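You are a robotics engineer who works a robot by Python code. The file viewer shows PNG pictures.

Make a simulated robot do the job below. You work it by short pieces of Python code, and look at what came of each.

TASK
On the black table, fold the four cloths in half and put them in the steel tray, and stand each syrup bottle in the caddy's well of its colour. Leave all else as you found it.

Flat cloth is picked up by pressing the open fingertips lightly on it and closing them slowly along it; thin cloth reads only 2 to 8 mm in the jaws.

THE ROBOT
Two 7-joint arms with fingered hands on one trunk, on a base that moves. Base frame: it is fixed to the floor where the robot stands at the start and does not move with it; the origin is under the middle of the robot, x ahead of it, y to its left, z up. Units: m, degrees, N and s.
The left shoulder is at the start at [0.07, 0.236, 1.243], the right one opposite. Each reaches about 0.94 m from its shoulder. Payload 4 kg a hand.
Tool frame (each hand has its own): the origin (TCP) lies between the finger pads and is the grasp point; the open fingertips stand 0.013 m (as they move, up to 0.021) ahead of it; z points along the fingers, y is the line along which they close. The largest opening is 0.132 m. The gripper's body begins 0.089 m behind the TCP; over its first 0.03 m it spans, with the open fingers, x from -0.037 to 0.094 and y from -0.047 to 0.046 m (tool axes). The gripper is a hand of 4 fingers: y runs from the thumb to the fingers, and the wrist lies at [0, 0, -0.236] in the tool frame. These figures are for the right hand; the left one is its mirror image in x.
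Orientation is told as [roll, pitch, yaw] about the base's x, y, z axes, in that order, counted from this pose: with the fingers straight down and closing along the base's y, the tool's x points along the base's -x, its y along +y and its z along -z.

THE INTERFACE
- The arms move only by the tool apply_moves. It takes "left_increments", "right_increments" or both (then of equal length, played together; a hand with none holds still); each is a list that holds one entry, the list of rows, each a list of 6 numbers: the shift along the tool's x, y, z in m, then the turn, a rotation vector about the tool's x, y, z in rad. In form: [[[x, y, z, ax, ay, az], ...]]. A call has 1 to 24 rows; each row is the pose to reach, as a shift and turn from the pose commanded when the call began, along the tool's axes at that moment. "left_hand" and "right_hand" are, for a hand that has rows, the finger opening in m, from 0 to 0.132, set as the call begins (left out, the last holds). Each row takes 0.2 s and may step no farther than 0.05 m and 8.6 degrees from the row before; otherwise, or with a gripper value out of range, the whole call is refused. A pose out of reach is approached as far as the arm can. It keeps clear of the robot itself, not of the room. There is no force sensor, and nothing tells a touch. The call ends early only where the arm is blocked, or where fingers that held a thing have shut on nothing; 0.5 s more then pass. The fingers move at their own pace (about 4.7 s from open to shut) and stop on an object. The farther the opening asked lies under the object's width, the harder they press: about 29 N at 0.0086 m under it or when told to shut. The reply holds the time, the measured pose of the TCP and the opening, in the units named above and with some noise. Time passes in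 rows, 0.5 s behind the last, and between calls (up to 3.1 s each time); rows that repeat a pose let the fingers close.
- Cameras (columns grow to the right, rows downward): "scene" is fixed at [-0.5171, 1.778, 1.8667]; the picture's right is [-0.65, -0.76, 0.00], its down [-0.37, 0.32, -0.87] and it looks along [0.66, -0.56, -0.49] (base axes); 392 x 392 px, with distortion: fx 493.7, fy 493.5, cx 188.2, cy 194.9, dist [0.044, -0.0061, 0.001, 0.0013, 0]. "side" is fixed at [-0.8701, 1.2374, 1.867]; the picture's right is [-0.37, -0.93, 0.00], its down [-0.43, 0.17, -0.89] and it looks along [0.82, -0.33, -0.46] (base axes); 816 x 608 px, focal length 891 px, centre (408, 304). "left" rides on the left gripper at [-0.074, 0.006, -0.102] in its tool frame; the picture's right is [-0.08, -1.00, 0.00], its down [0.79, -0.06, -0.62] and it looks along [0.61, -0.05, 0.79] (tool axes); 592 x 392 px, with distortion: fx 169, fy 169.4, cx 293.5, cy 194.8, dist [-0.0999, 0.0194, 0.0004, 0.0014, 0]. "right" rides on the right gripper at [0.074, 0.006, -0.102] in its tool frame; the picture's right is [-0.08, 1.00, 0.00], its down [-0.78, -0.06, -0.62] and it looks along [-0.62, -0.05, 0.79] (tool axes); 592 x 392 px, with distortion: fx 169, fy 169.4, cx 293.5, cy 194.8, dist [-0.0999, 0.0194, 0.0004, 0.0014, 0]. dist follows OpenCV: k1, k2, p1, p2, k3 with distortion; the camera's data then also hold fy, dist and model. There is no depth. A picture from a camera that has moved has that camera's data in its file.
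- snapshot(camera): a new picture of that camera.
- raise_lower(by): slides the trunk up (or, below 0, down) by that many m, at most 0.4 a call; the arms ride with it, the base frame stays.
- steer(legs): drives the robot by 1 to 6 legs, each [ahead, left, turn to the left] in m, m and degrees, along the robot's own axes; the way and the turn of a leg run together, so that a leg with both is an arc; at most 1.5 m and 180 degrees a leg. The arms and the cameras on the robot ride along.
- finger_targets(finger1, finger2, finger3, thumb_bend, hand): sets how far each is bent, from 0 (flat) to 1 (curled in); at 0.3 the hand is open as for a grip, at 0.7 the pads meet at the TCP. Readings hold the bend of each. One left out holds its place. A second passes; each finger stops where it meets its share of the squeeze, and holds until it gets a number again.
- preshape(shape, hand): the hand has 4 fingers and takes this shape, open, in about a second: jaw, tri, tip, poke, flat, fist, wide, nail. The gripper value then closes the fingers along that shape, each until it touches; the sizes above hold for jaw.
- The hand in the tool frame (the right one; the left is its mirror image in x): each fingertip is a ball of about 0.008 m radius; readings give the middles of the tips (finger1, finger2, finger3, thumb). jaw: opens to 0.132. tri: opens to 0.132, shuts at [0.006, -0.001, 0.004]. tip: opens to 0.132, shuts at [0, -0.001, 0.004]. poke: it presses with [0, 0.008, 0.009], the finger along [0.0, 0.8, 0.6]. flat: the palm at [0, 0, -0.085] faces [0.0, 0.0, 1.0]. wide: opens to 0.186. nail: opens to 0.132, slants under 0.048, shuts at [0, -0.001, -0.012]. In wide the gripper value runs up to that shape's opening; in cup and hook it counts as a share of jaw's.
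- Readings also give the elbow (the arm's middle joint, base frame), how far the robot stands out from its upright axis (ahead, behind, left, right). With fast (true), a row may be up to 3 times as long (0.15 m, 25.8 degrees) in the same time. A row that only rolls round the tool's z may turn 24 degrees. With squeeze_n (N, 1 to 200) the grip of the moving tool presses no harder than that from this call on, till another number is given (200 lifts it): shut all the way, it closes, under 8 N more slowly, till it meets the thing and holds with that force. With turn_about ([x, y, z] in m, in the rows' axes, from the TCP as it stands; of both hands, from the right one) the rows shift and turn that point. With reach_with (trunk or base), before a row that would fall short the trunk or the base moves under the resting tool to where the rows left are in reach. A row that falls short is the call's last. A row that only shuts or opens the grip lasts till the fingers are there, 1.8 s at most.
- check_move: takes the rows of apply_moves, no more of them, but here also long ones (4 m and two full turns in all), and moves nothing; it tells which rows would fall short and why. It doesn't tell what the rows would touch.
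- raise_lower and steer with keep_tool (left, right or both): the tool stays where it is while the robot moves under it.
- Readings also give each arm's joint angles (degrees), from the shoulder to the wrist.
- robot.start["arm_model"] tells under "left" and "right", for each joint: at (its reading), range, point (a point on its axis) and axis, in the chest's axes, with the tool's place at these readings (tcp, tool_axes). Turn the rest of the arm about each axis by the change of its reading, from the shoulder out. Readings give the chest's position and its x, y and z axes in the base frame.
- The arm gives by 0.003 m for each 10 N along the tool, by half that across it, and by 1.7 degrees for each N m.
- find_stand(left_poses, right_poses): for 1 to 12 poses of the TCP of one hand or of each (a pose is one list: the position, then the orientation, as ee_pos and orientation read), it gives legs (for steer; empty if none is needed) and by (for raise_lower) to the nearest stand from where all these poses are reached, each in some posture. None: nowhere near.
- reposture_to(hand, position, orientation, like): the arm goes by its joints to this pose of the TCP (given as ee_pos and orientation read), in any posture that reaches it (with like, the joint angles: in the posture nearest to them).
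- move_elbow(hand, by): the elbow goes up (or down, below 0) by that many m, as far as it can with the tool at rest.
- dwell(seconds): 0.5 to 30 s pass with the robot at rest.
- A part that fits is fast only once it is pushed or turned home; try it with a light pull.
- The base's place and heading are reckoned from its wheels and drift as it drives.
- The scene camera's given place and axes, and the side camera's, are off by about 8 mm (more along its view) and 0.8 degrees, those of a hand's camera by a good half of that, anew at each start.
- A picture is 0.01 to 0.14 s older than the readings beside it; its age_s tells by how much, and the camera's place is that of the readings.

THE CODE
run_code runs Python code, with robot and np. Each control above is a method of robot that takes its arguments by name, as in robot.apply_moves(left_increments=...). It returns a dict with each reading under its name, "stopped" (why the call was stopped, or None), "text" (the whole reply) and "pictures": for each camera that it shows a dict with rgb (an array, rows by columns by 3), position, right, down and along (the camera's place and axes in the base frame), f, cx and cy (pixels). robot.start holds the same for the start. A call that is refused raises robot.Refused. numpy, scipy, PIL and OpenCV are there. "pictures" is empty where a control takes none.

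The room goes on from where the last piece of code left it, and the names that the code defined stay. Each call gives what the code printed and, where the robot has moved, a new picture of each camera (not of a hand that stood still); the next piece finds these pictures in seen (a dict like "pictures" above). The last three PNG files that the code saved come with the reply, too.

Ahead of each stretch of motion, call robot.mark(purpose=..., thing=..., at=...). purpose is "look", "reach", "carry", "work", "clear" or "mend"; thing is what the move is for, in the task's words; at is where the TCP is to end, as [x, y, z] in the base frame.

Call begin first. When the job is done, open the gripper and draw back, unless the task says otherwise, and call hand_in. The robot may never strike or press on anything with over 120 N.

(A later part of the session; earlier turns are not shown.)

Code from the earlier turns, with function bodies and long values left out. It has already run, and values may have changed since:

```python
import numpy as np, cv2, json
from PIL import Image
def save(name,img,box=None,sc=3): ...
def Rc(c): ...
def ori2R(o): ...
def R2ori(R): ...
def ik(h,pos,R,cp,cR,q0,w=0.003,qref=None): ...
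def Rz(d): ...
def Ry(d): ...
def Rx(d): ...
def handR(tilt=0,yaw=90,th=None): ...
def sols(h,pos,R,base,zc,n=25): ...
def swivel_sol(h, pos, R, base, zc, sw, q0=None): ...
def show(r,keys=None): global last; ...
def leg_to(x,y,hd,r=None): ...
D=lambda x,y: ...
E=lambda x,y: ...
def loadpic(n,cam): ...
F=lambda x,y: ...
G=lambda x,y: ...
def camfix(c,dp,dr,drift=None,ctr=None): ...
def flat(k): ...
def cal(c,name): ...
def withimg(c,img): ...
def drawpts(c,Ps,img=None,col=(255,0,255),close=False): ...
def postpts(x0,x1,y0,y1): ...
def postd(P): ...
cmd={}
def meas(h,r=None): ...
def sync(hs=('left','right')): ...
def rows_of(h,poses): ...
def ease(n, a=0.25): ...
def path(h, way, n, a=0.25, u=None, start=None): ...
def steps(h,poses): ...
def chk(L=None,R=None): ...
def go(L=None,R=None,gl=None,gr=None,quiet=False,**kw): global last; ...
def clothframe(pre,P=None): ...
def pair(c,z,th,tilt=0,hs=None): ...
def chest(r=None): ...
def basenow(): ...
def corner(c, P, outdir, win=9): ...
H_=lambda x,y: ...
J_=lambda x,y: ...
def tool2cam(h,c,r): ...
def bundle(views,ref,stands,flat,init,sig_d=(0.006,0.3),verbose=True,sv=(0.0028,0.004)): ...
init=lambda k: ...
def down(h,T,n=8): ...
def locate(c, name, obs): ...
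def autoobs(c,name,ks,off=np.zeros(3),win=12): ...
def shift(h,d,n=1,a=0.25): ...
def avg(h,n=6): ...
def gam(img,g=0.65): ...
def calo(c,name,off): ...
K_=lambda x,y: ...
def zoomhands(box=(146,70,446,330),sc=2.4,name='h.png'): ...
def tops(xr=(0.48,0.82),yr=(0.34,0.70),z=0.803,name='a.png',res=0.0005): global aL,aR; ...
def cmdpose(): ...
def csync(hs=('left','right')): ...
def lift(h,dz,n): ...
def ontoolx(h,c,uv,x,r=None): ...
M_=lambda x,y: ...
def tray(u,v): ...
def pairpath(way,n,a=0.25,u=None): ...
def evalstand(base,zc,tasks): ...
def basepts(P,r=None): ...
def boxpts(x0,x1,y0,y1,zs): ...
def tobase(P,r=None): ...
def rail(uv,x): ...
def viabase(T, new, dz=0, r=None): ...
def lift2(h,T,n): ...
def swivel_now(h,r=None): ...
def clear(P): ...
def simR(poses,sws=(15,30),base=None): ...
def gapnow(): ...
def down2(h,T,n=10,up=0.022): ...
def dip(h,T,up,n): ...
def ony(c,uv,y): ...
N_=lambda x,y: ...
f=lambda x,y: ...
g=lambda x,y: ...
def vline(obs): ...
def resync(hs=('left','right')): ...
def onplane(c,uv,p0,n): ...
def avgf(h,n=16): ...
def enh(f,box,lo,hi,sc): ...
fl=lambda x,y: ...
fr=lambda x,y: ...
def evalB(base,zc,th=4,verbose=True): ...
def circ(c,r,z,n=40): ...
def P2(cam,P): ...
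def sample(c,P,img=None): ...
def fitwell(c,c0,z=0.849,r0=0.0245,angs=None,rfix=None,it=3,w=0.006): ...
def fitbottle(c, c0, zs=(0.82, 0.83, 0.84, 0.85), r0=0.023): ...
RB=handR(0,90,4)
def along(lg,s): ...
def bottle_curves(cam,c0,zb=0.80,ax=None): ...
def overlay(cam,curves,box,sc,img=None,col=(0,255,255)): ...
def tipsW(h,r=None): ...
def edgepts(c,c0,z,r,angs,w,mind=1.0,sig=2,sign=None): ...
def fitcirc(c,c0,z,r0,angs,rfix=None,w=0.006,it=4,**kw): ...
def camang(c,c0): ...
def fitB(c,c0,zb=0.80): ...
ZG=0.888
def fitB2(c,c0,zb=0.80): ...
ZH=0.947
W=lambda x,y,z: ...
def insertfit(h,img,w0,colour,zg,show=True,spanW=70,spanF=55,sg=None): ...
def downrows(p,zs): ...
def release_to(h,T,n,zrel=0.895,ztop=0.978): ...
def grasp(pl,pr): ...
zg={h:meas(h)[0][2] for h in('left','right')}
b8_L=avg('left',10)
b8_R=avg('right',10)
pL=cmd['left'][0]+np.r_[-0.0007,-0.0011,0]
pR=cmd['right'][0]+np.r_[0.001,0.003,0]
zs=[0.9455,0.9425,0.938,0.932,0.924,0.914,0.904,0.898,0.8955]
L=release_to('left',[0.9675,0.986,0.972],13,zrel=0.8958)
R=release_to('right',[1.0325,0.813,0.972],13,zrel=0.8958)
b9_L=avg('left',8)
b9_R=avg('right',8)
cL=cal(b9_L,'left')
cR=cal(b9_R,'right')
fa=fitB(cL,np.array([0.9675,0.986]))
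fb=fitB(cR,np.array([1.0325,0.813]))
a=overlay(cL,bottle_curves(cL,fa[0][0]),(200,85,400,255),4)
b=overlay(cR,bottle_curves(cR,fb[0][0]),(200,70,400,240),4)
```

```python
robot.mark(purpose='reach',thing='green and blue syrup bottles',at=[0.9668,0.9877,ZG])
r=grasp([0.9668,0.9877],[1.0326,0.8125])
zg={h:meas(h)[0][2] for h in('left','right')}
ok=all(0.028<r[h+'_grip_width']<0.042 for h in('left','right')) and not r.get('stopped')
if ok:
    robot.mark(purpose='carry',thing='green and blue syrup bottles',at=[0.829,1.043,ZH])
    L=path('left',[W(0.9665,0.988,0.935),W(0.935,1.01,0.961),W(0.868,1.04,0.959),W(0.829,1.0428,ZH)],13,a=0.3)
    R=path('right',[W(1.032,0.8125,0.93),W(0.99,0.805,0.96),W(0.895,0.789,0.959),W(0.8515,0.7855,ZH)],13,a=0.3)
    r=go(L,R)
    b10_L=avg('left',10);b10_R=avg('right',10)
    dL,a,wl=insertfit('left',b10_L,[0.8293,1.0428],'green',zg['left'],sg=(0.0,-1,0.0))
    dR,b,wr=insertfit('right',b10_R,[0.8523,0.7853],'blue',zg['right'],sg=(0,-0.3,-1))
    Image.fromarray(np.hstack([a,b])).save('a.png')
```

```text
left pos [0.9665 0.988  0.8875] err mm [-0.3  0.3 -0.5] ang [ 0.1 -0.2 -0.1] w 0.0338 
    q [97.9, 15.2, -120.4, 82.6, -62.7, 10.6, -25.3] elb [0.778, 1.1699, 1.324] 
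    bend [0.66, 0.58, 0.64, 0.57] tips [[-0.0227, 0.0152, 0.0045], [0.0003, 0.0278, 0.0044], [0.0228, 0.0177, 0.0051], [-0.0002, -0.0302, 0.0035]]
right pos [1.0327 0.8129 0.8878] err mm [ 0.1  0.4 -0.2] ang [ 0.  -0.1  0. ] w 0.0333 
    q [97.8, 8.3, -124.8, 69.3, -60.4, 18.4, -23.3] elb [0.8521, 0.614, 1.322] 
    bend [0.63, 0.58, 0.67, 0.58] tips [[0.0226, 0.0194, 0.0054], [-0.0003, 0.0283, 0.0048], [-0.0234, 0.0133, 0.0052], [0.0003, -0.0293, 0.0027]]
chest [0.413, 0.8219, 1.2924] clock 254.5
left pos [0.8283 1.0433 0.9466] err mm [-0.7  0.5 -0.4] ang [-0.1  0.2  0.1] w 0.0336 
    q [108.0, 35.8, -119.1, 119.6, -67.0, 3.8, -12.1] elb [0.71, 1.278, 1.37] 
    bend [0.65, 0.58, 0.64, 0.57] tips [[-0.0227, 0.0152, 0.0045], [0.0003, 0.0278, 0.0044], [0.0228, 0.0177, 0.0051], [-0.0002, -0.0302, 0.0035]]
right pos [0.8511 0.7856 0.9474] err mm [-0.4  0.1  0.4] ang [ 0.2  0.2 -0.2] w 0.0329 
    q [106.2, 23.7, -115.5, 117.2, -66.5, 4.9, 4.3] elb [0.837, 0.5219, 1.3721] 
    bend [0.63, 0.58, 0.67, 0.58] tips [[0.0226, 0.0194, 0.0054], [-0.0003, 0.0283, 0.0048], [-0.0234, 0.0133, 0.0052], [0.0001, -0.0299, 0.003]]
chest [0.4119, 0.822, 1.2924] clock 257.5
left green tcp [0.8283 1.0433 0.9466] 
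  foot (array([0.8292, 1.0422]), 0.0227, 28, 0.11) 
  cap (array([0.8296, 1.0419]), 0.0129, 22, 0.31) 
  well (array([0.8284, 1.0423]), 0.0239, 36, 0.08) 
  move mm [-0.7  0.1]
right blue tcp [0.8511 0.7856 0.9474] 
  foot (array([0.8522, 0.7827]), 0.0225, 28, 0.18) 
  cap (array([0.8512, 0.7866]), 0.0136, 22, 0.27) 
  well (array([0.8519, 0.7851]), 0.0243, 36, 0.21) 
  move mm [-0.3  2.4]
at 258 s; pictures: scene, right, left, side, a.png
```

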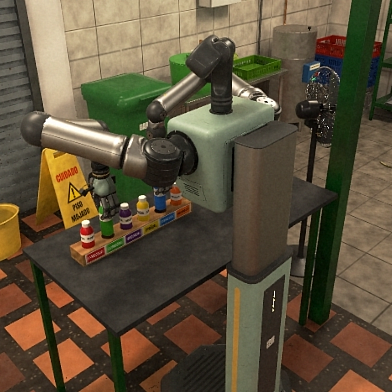

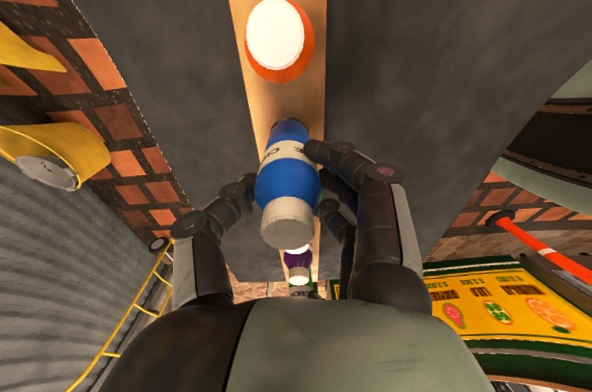

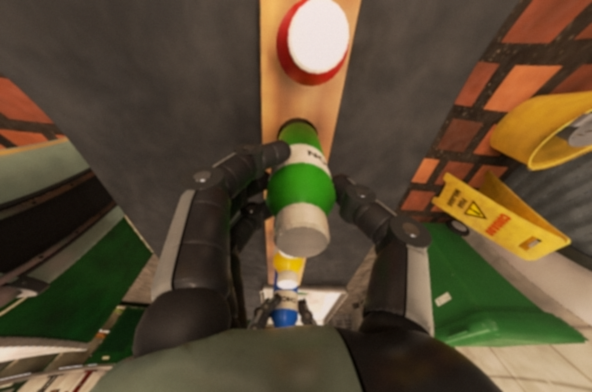

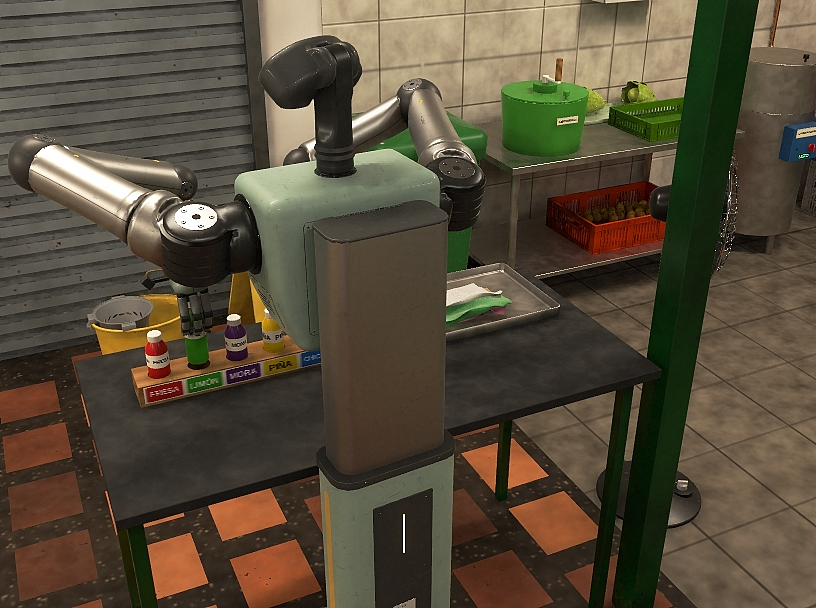

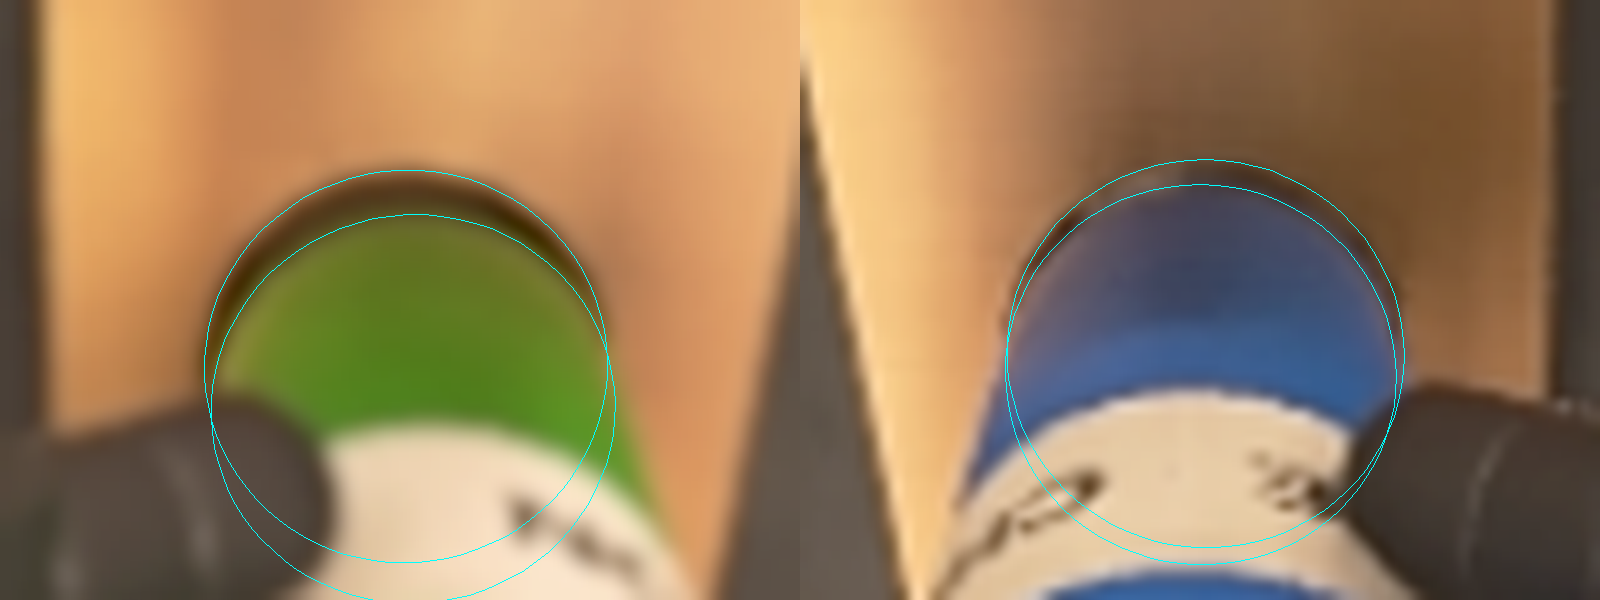

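```python
robot.mark(purpose='carry',thing='green and blue syrup bottles',at=[0.8283,1.0426,0.8955])
pL=cmd['left'][0]+np.r_[-0.0007,-0.0002,0];pR=cmd['right'][0]+np.r_[-0.0004,0.0025,0]
Rr=downrows(pR,zs);Rr=[(p+[0,-0.0007*np.clip((0.937-p[2])/0.04,0,1),0],R_) for p,R_ in Rr]
r=go(downrows(pL,zs),Rr)
zoomhands(box=(226,90,366,260),sc=5)
```

```text
left pos [0.8286 1.0428 0.8956] err mm [0.3 0.2 0.1] ang [ 0.3 -0.1  0.1] w 0.0336 
    q [101.5, 34.1, -121.5, 116.3, -63.7, -2.5, -14.0] elb [0.7229, 1.2709, 1.339] 
    bend [0.65, 0.58, 0.64, 0.57] tips [[-0.0227, 0.0152, 0.0045], [0.0003, 0.0278, 0.0044], [0.0228, 0.0177, 0.0051], [-0.0002, -0.0302, 0.0035]]
right pos [0.8505 0.7871 0.8955] err mm [-0.6 -0.2  0. ] ang [-0.   0.2 -0.1] w 0.0329 
    q [100.3, 21.7, -119.1, 113.5, -63.0, -0.8, 2.3] elb [0.8458, 0.5339, 1.339] 
    bend [0.63, 0.58, 0.67, 0.58] tips [[0.0226, 0.0194, 0.0054], [-0.0003, 0.0283, 0.0048], [-0.0234, 0.0133, 0.0052], [0.0001, -0.0299, 0.003]]
chest [0.4118, 0.8218, 1.2942] clock 259.8
at 260 s; pictures: scene, right, left, side, h.png
```

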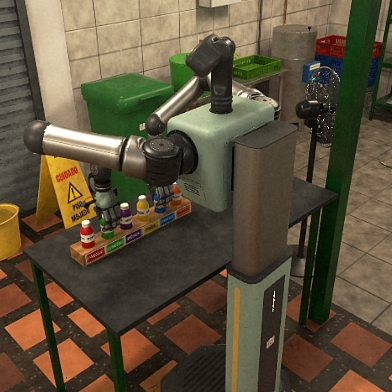

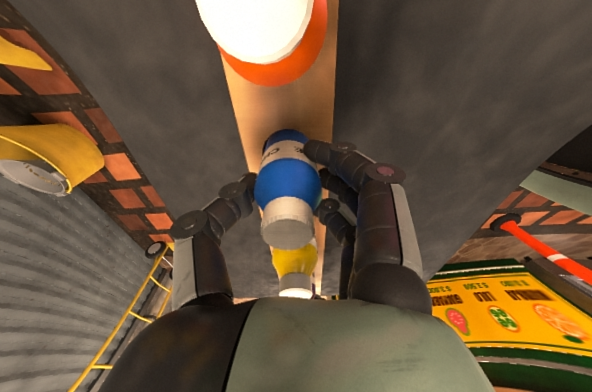

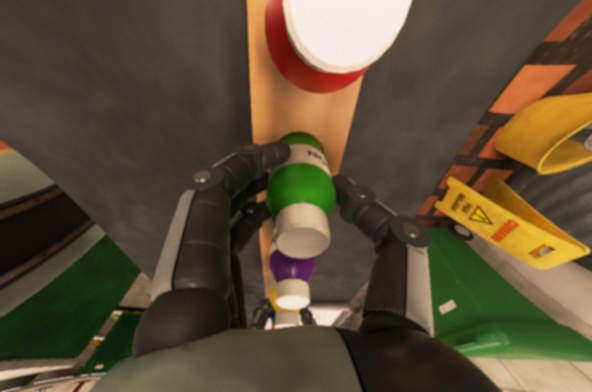

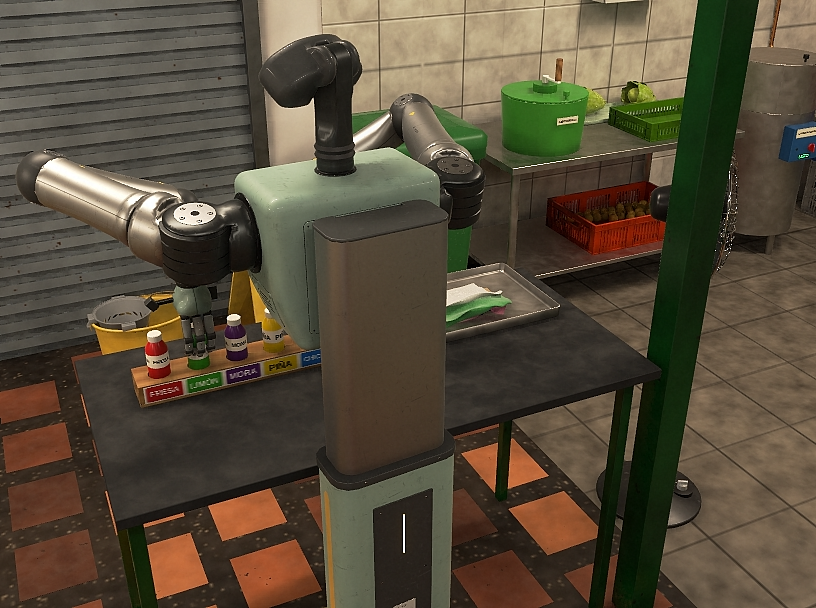

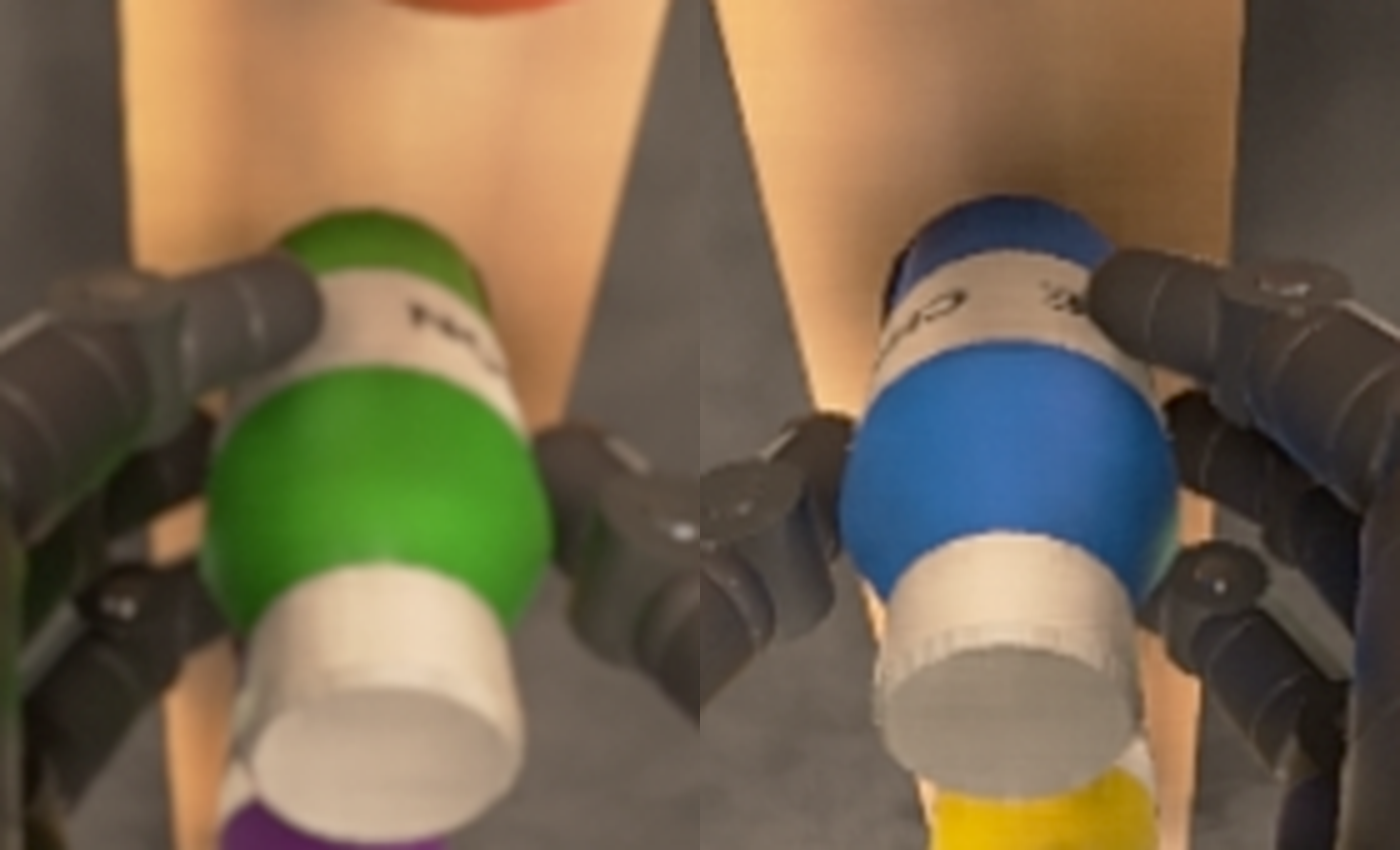

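```python
robot.mark(purpose='clear',thing='green and blue syrup bottles',at=[0.76,1.07,1.03])
def away(h,T,n):
    p=cmd[h][0];s=(np.r_[p[:2],0.8958],RB)
    return [s]*3+path(h,[W(*p[:2],0.97),W(*T)],n,a=0.3,start=s)
L=away('left',[0.765,1.075,1.03],10);R=away('right',[0.785,0.745,1.03],10)
chk(L,R)
r=go(L,R,0.132,0.132,squeeze_n=200)
sdF=avg('side',8);scF=avg('scene',8)
save('a.png',sdF['rgb'],(100,240,580,430),3)
save('b.png',scF['rgb'],(60,150,260,280),6)
```

```text
left 13 (np.float64(0.024), np.float64(0.0))
right 13 (np.float64(0.0253), np.float64(0.0))
every row is in reach
left fingertips at the last pose, as now bent (base frame): [[0.748, 1.096, 1.025], [0.737, 1.073, 1.024], [0.748, 1.05, 1.024], [0.794, 1.077, 1.027]]
right fingertips at the last pose, as now bent (base frame): [[0.766, 0.72, 1.025], [0.757, 0.743, 1.025], [0.77, 0.767, 1.025], [0.815, 0.747, 1.027]]
left pos [0.7644 1.0752 1.0302] err mm [-0.6  0.2  0.2] ang [0.1 0.1 0. ] w 0.1317 
    q [123.7, 46.2, -118.9, 135.9, -71.4, 13.2, -7.2] elb [0.6421, 1.3209, 1.4241] 
    bend [0.3, 0.3, 0.3, 0.25] tips [[-0.0224, 0.0747, 0.0063], [-0.0005, 0.0742, 0.0051], [0.023, 0.0743, 0.0057], [-0.0001, -0.0761, 0.0037]]
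right pos [0.7851 0.745  1.03  ] err mm [0.1 0.  0. ] ang [ 0.2  0.1 -0.1] w 0.1321 
    q [117.0, 32.6, -108.5, 136.0, -71.3, 13.1, 15.2] elb [0.8031, 0.4699, 1.4242] 
    bend [0.3, 0.3, 0.3, 0.27] tips [[0.0232, 0.0747, 0.005], [0.0003, 0.0735, 0.0062], [-0.0228, 0.0744, 0.0055], [-0.0003, -0.0757, 0.0038]]
chest [0.4106, 0.8217, 1.2924] clock 265.2
at 265 s; pictures: scene, right, left, side, a.png, b.png
```

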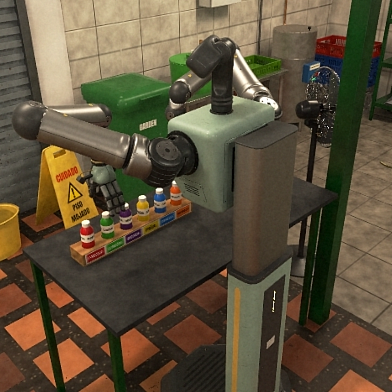

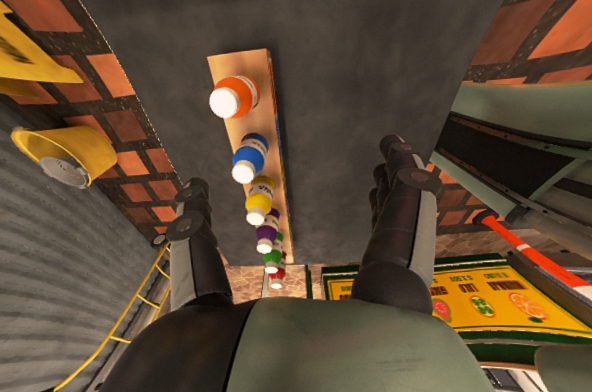

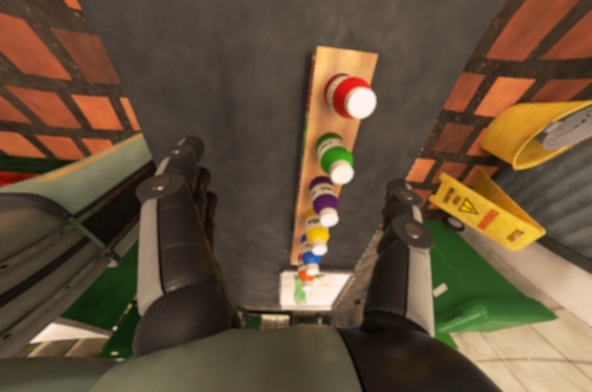

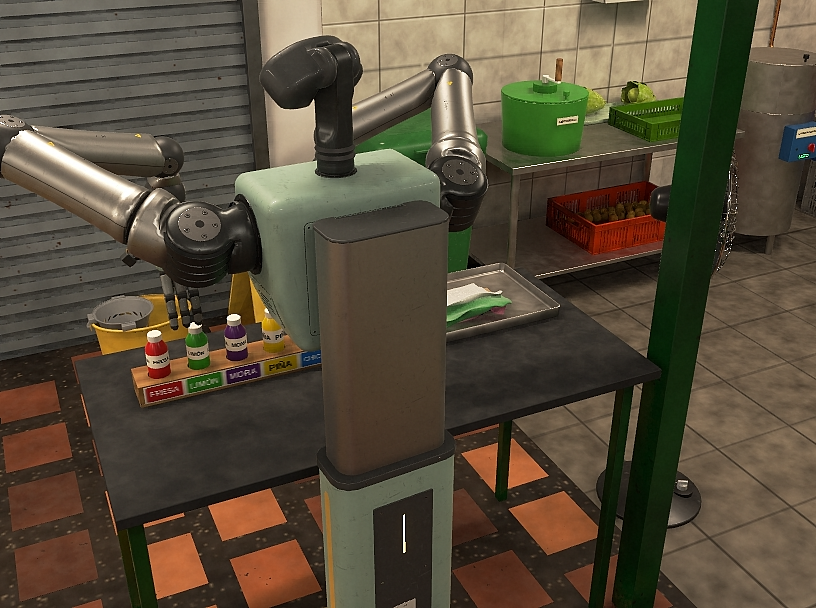

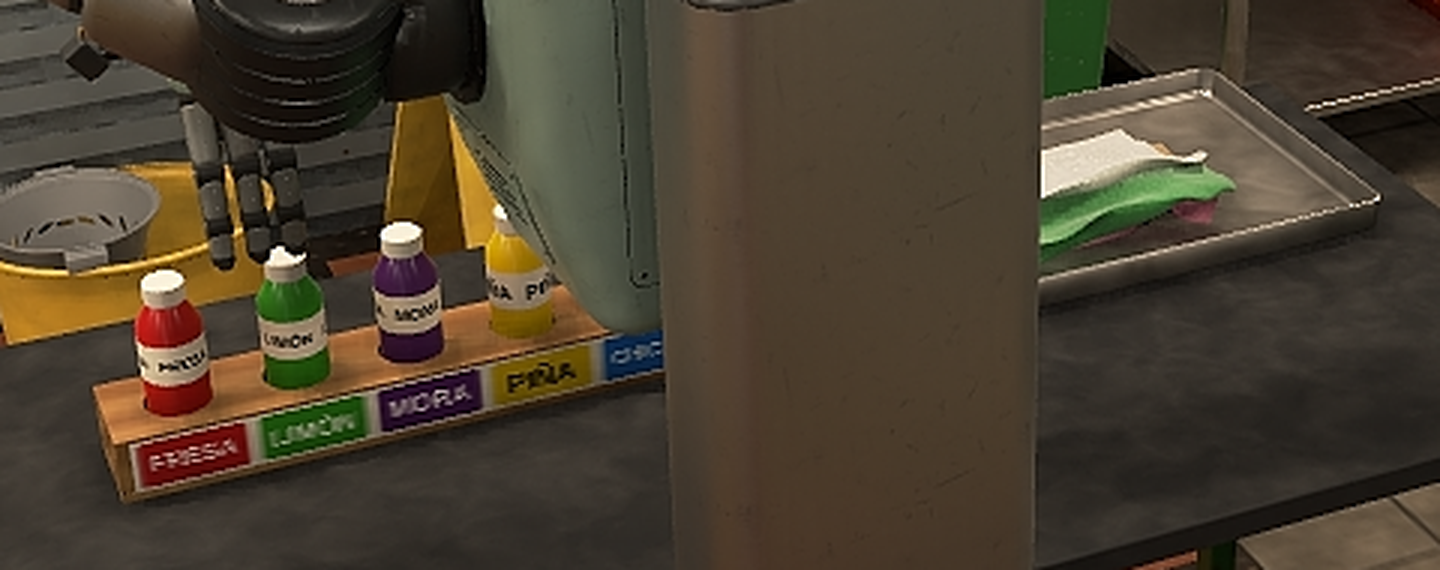

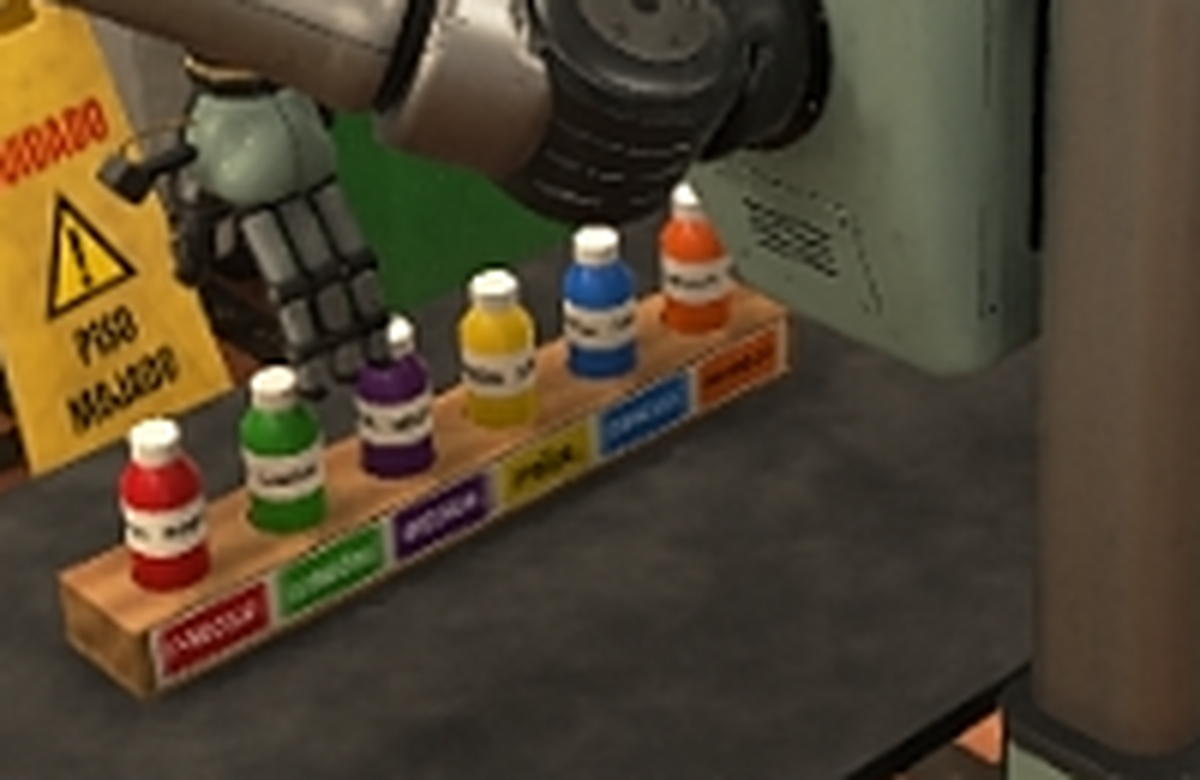

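```python
fL_=avg('left',8);fR_=avg('right',8);cL=cal(fL_,'left');cR=cal(fR_,'right')
for c,ws in((cL,{'red':(0.8237,1.126),'green':(0.8284,1.0423),'purple':(0.835,0.9595)}),(cR,{'orange':(0.856,0.7005),'blue':(0.8519,0.7851),'yellow':(0.848,0.87)})):
    for k,w in ws.items():
        f=fitcirc(c,w,0.944,0.0146,camang(c,np.array(w))+180+np.arange(-90,91,8),w=0.005,sign=(-0.3,-0.5,-0.6))
        print(k,'cap offset from well centre at z=0.944, mm',None if f is None else ((f[0]-w)*1000).round(1),None if f is None else f[1])
s0=robot.start['pictures']['side']['rgb'];c0=robot.start['pictures']['scene']['rgb']
Image.fromarray(np.hstack([s0,sdF['rgb']])).save('a.png')
Image.fromarray(np.hstack([c0,scF['rgb']])).resize((1568,784),Image.LANCZOS).save('b.png')
```

```text
red cap offset from well centre at z=0.944, mm [-0.8 -1.5] 0.0143
green cap offset from well centre at z=0.944, mm [-1.1 -1.8] 0.0149
purple cap offset from well centre at z=0.944, mm [-1.7 -3.9] 0.0143
orange cap offset from well centre at z=0.944, mm [-1.4  1.5] 0.0144
blue cap offset from well centre at z=0.944, mm [-2.6  3.9] 0.0144
yellow cap offset from well centre at z=0.944, mm [-2.7  4.6] 0.0144
at 265 s; pictures: a.png, b.png
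```

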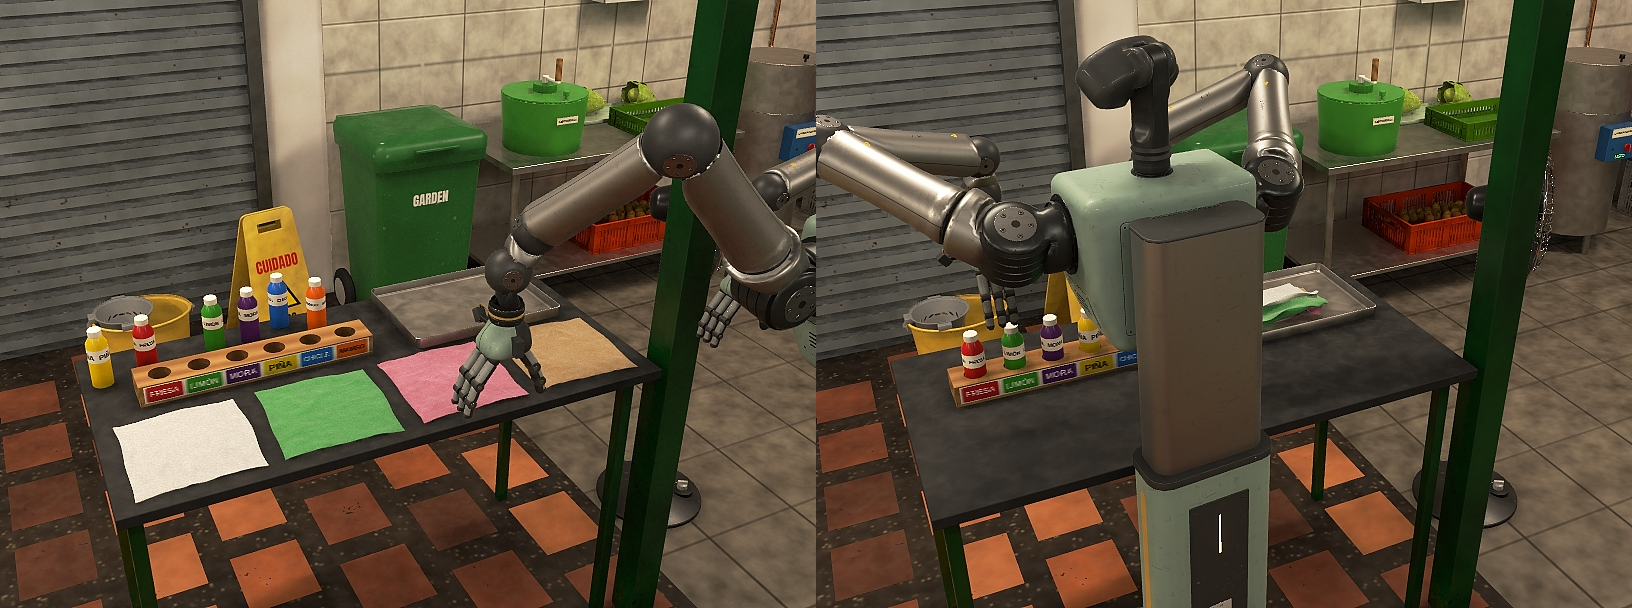

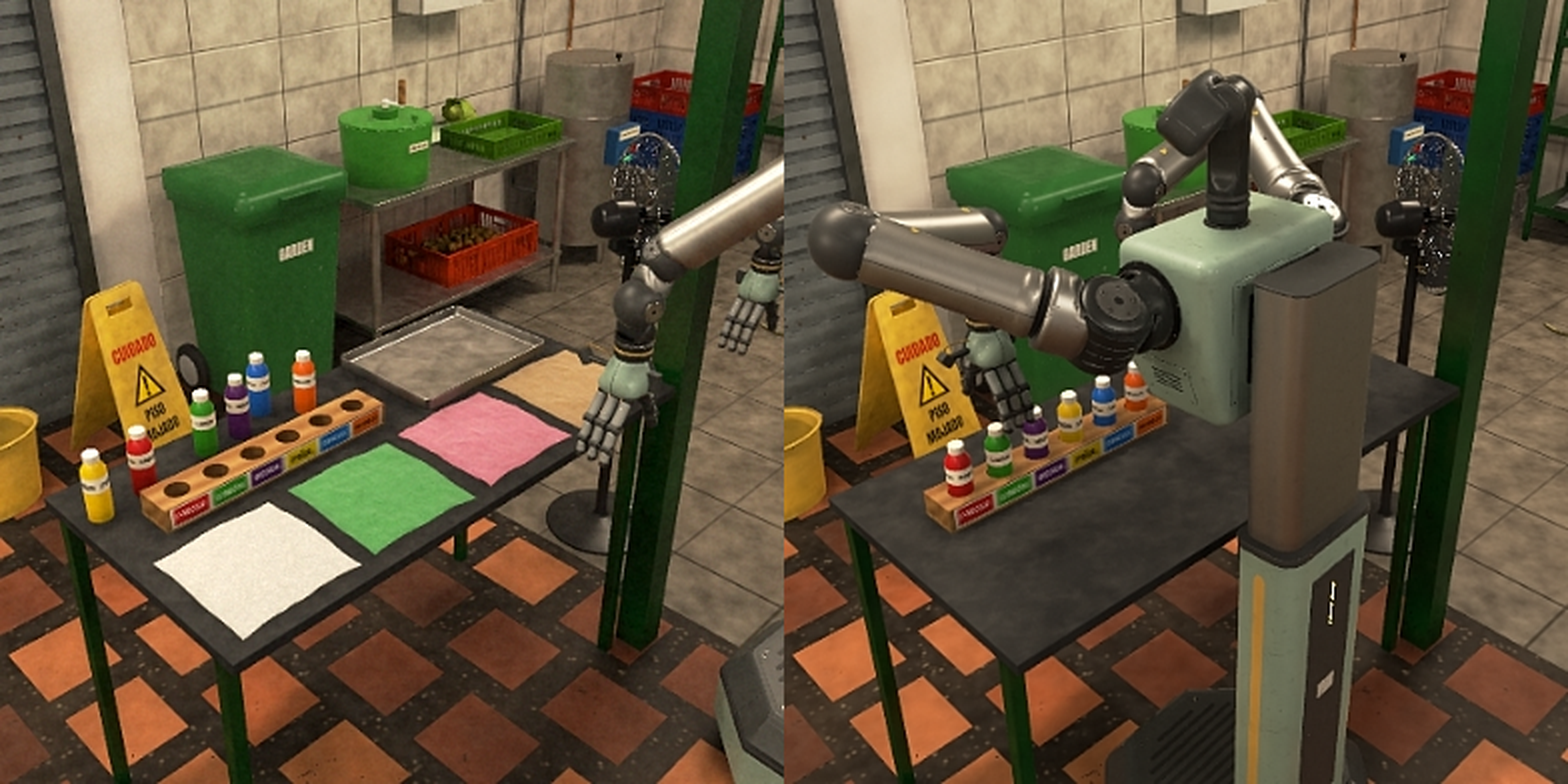

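Request:
hand_in()

```text
Handed in.
```

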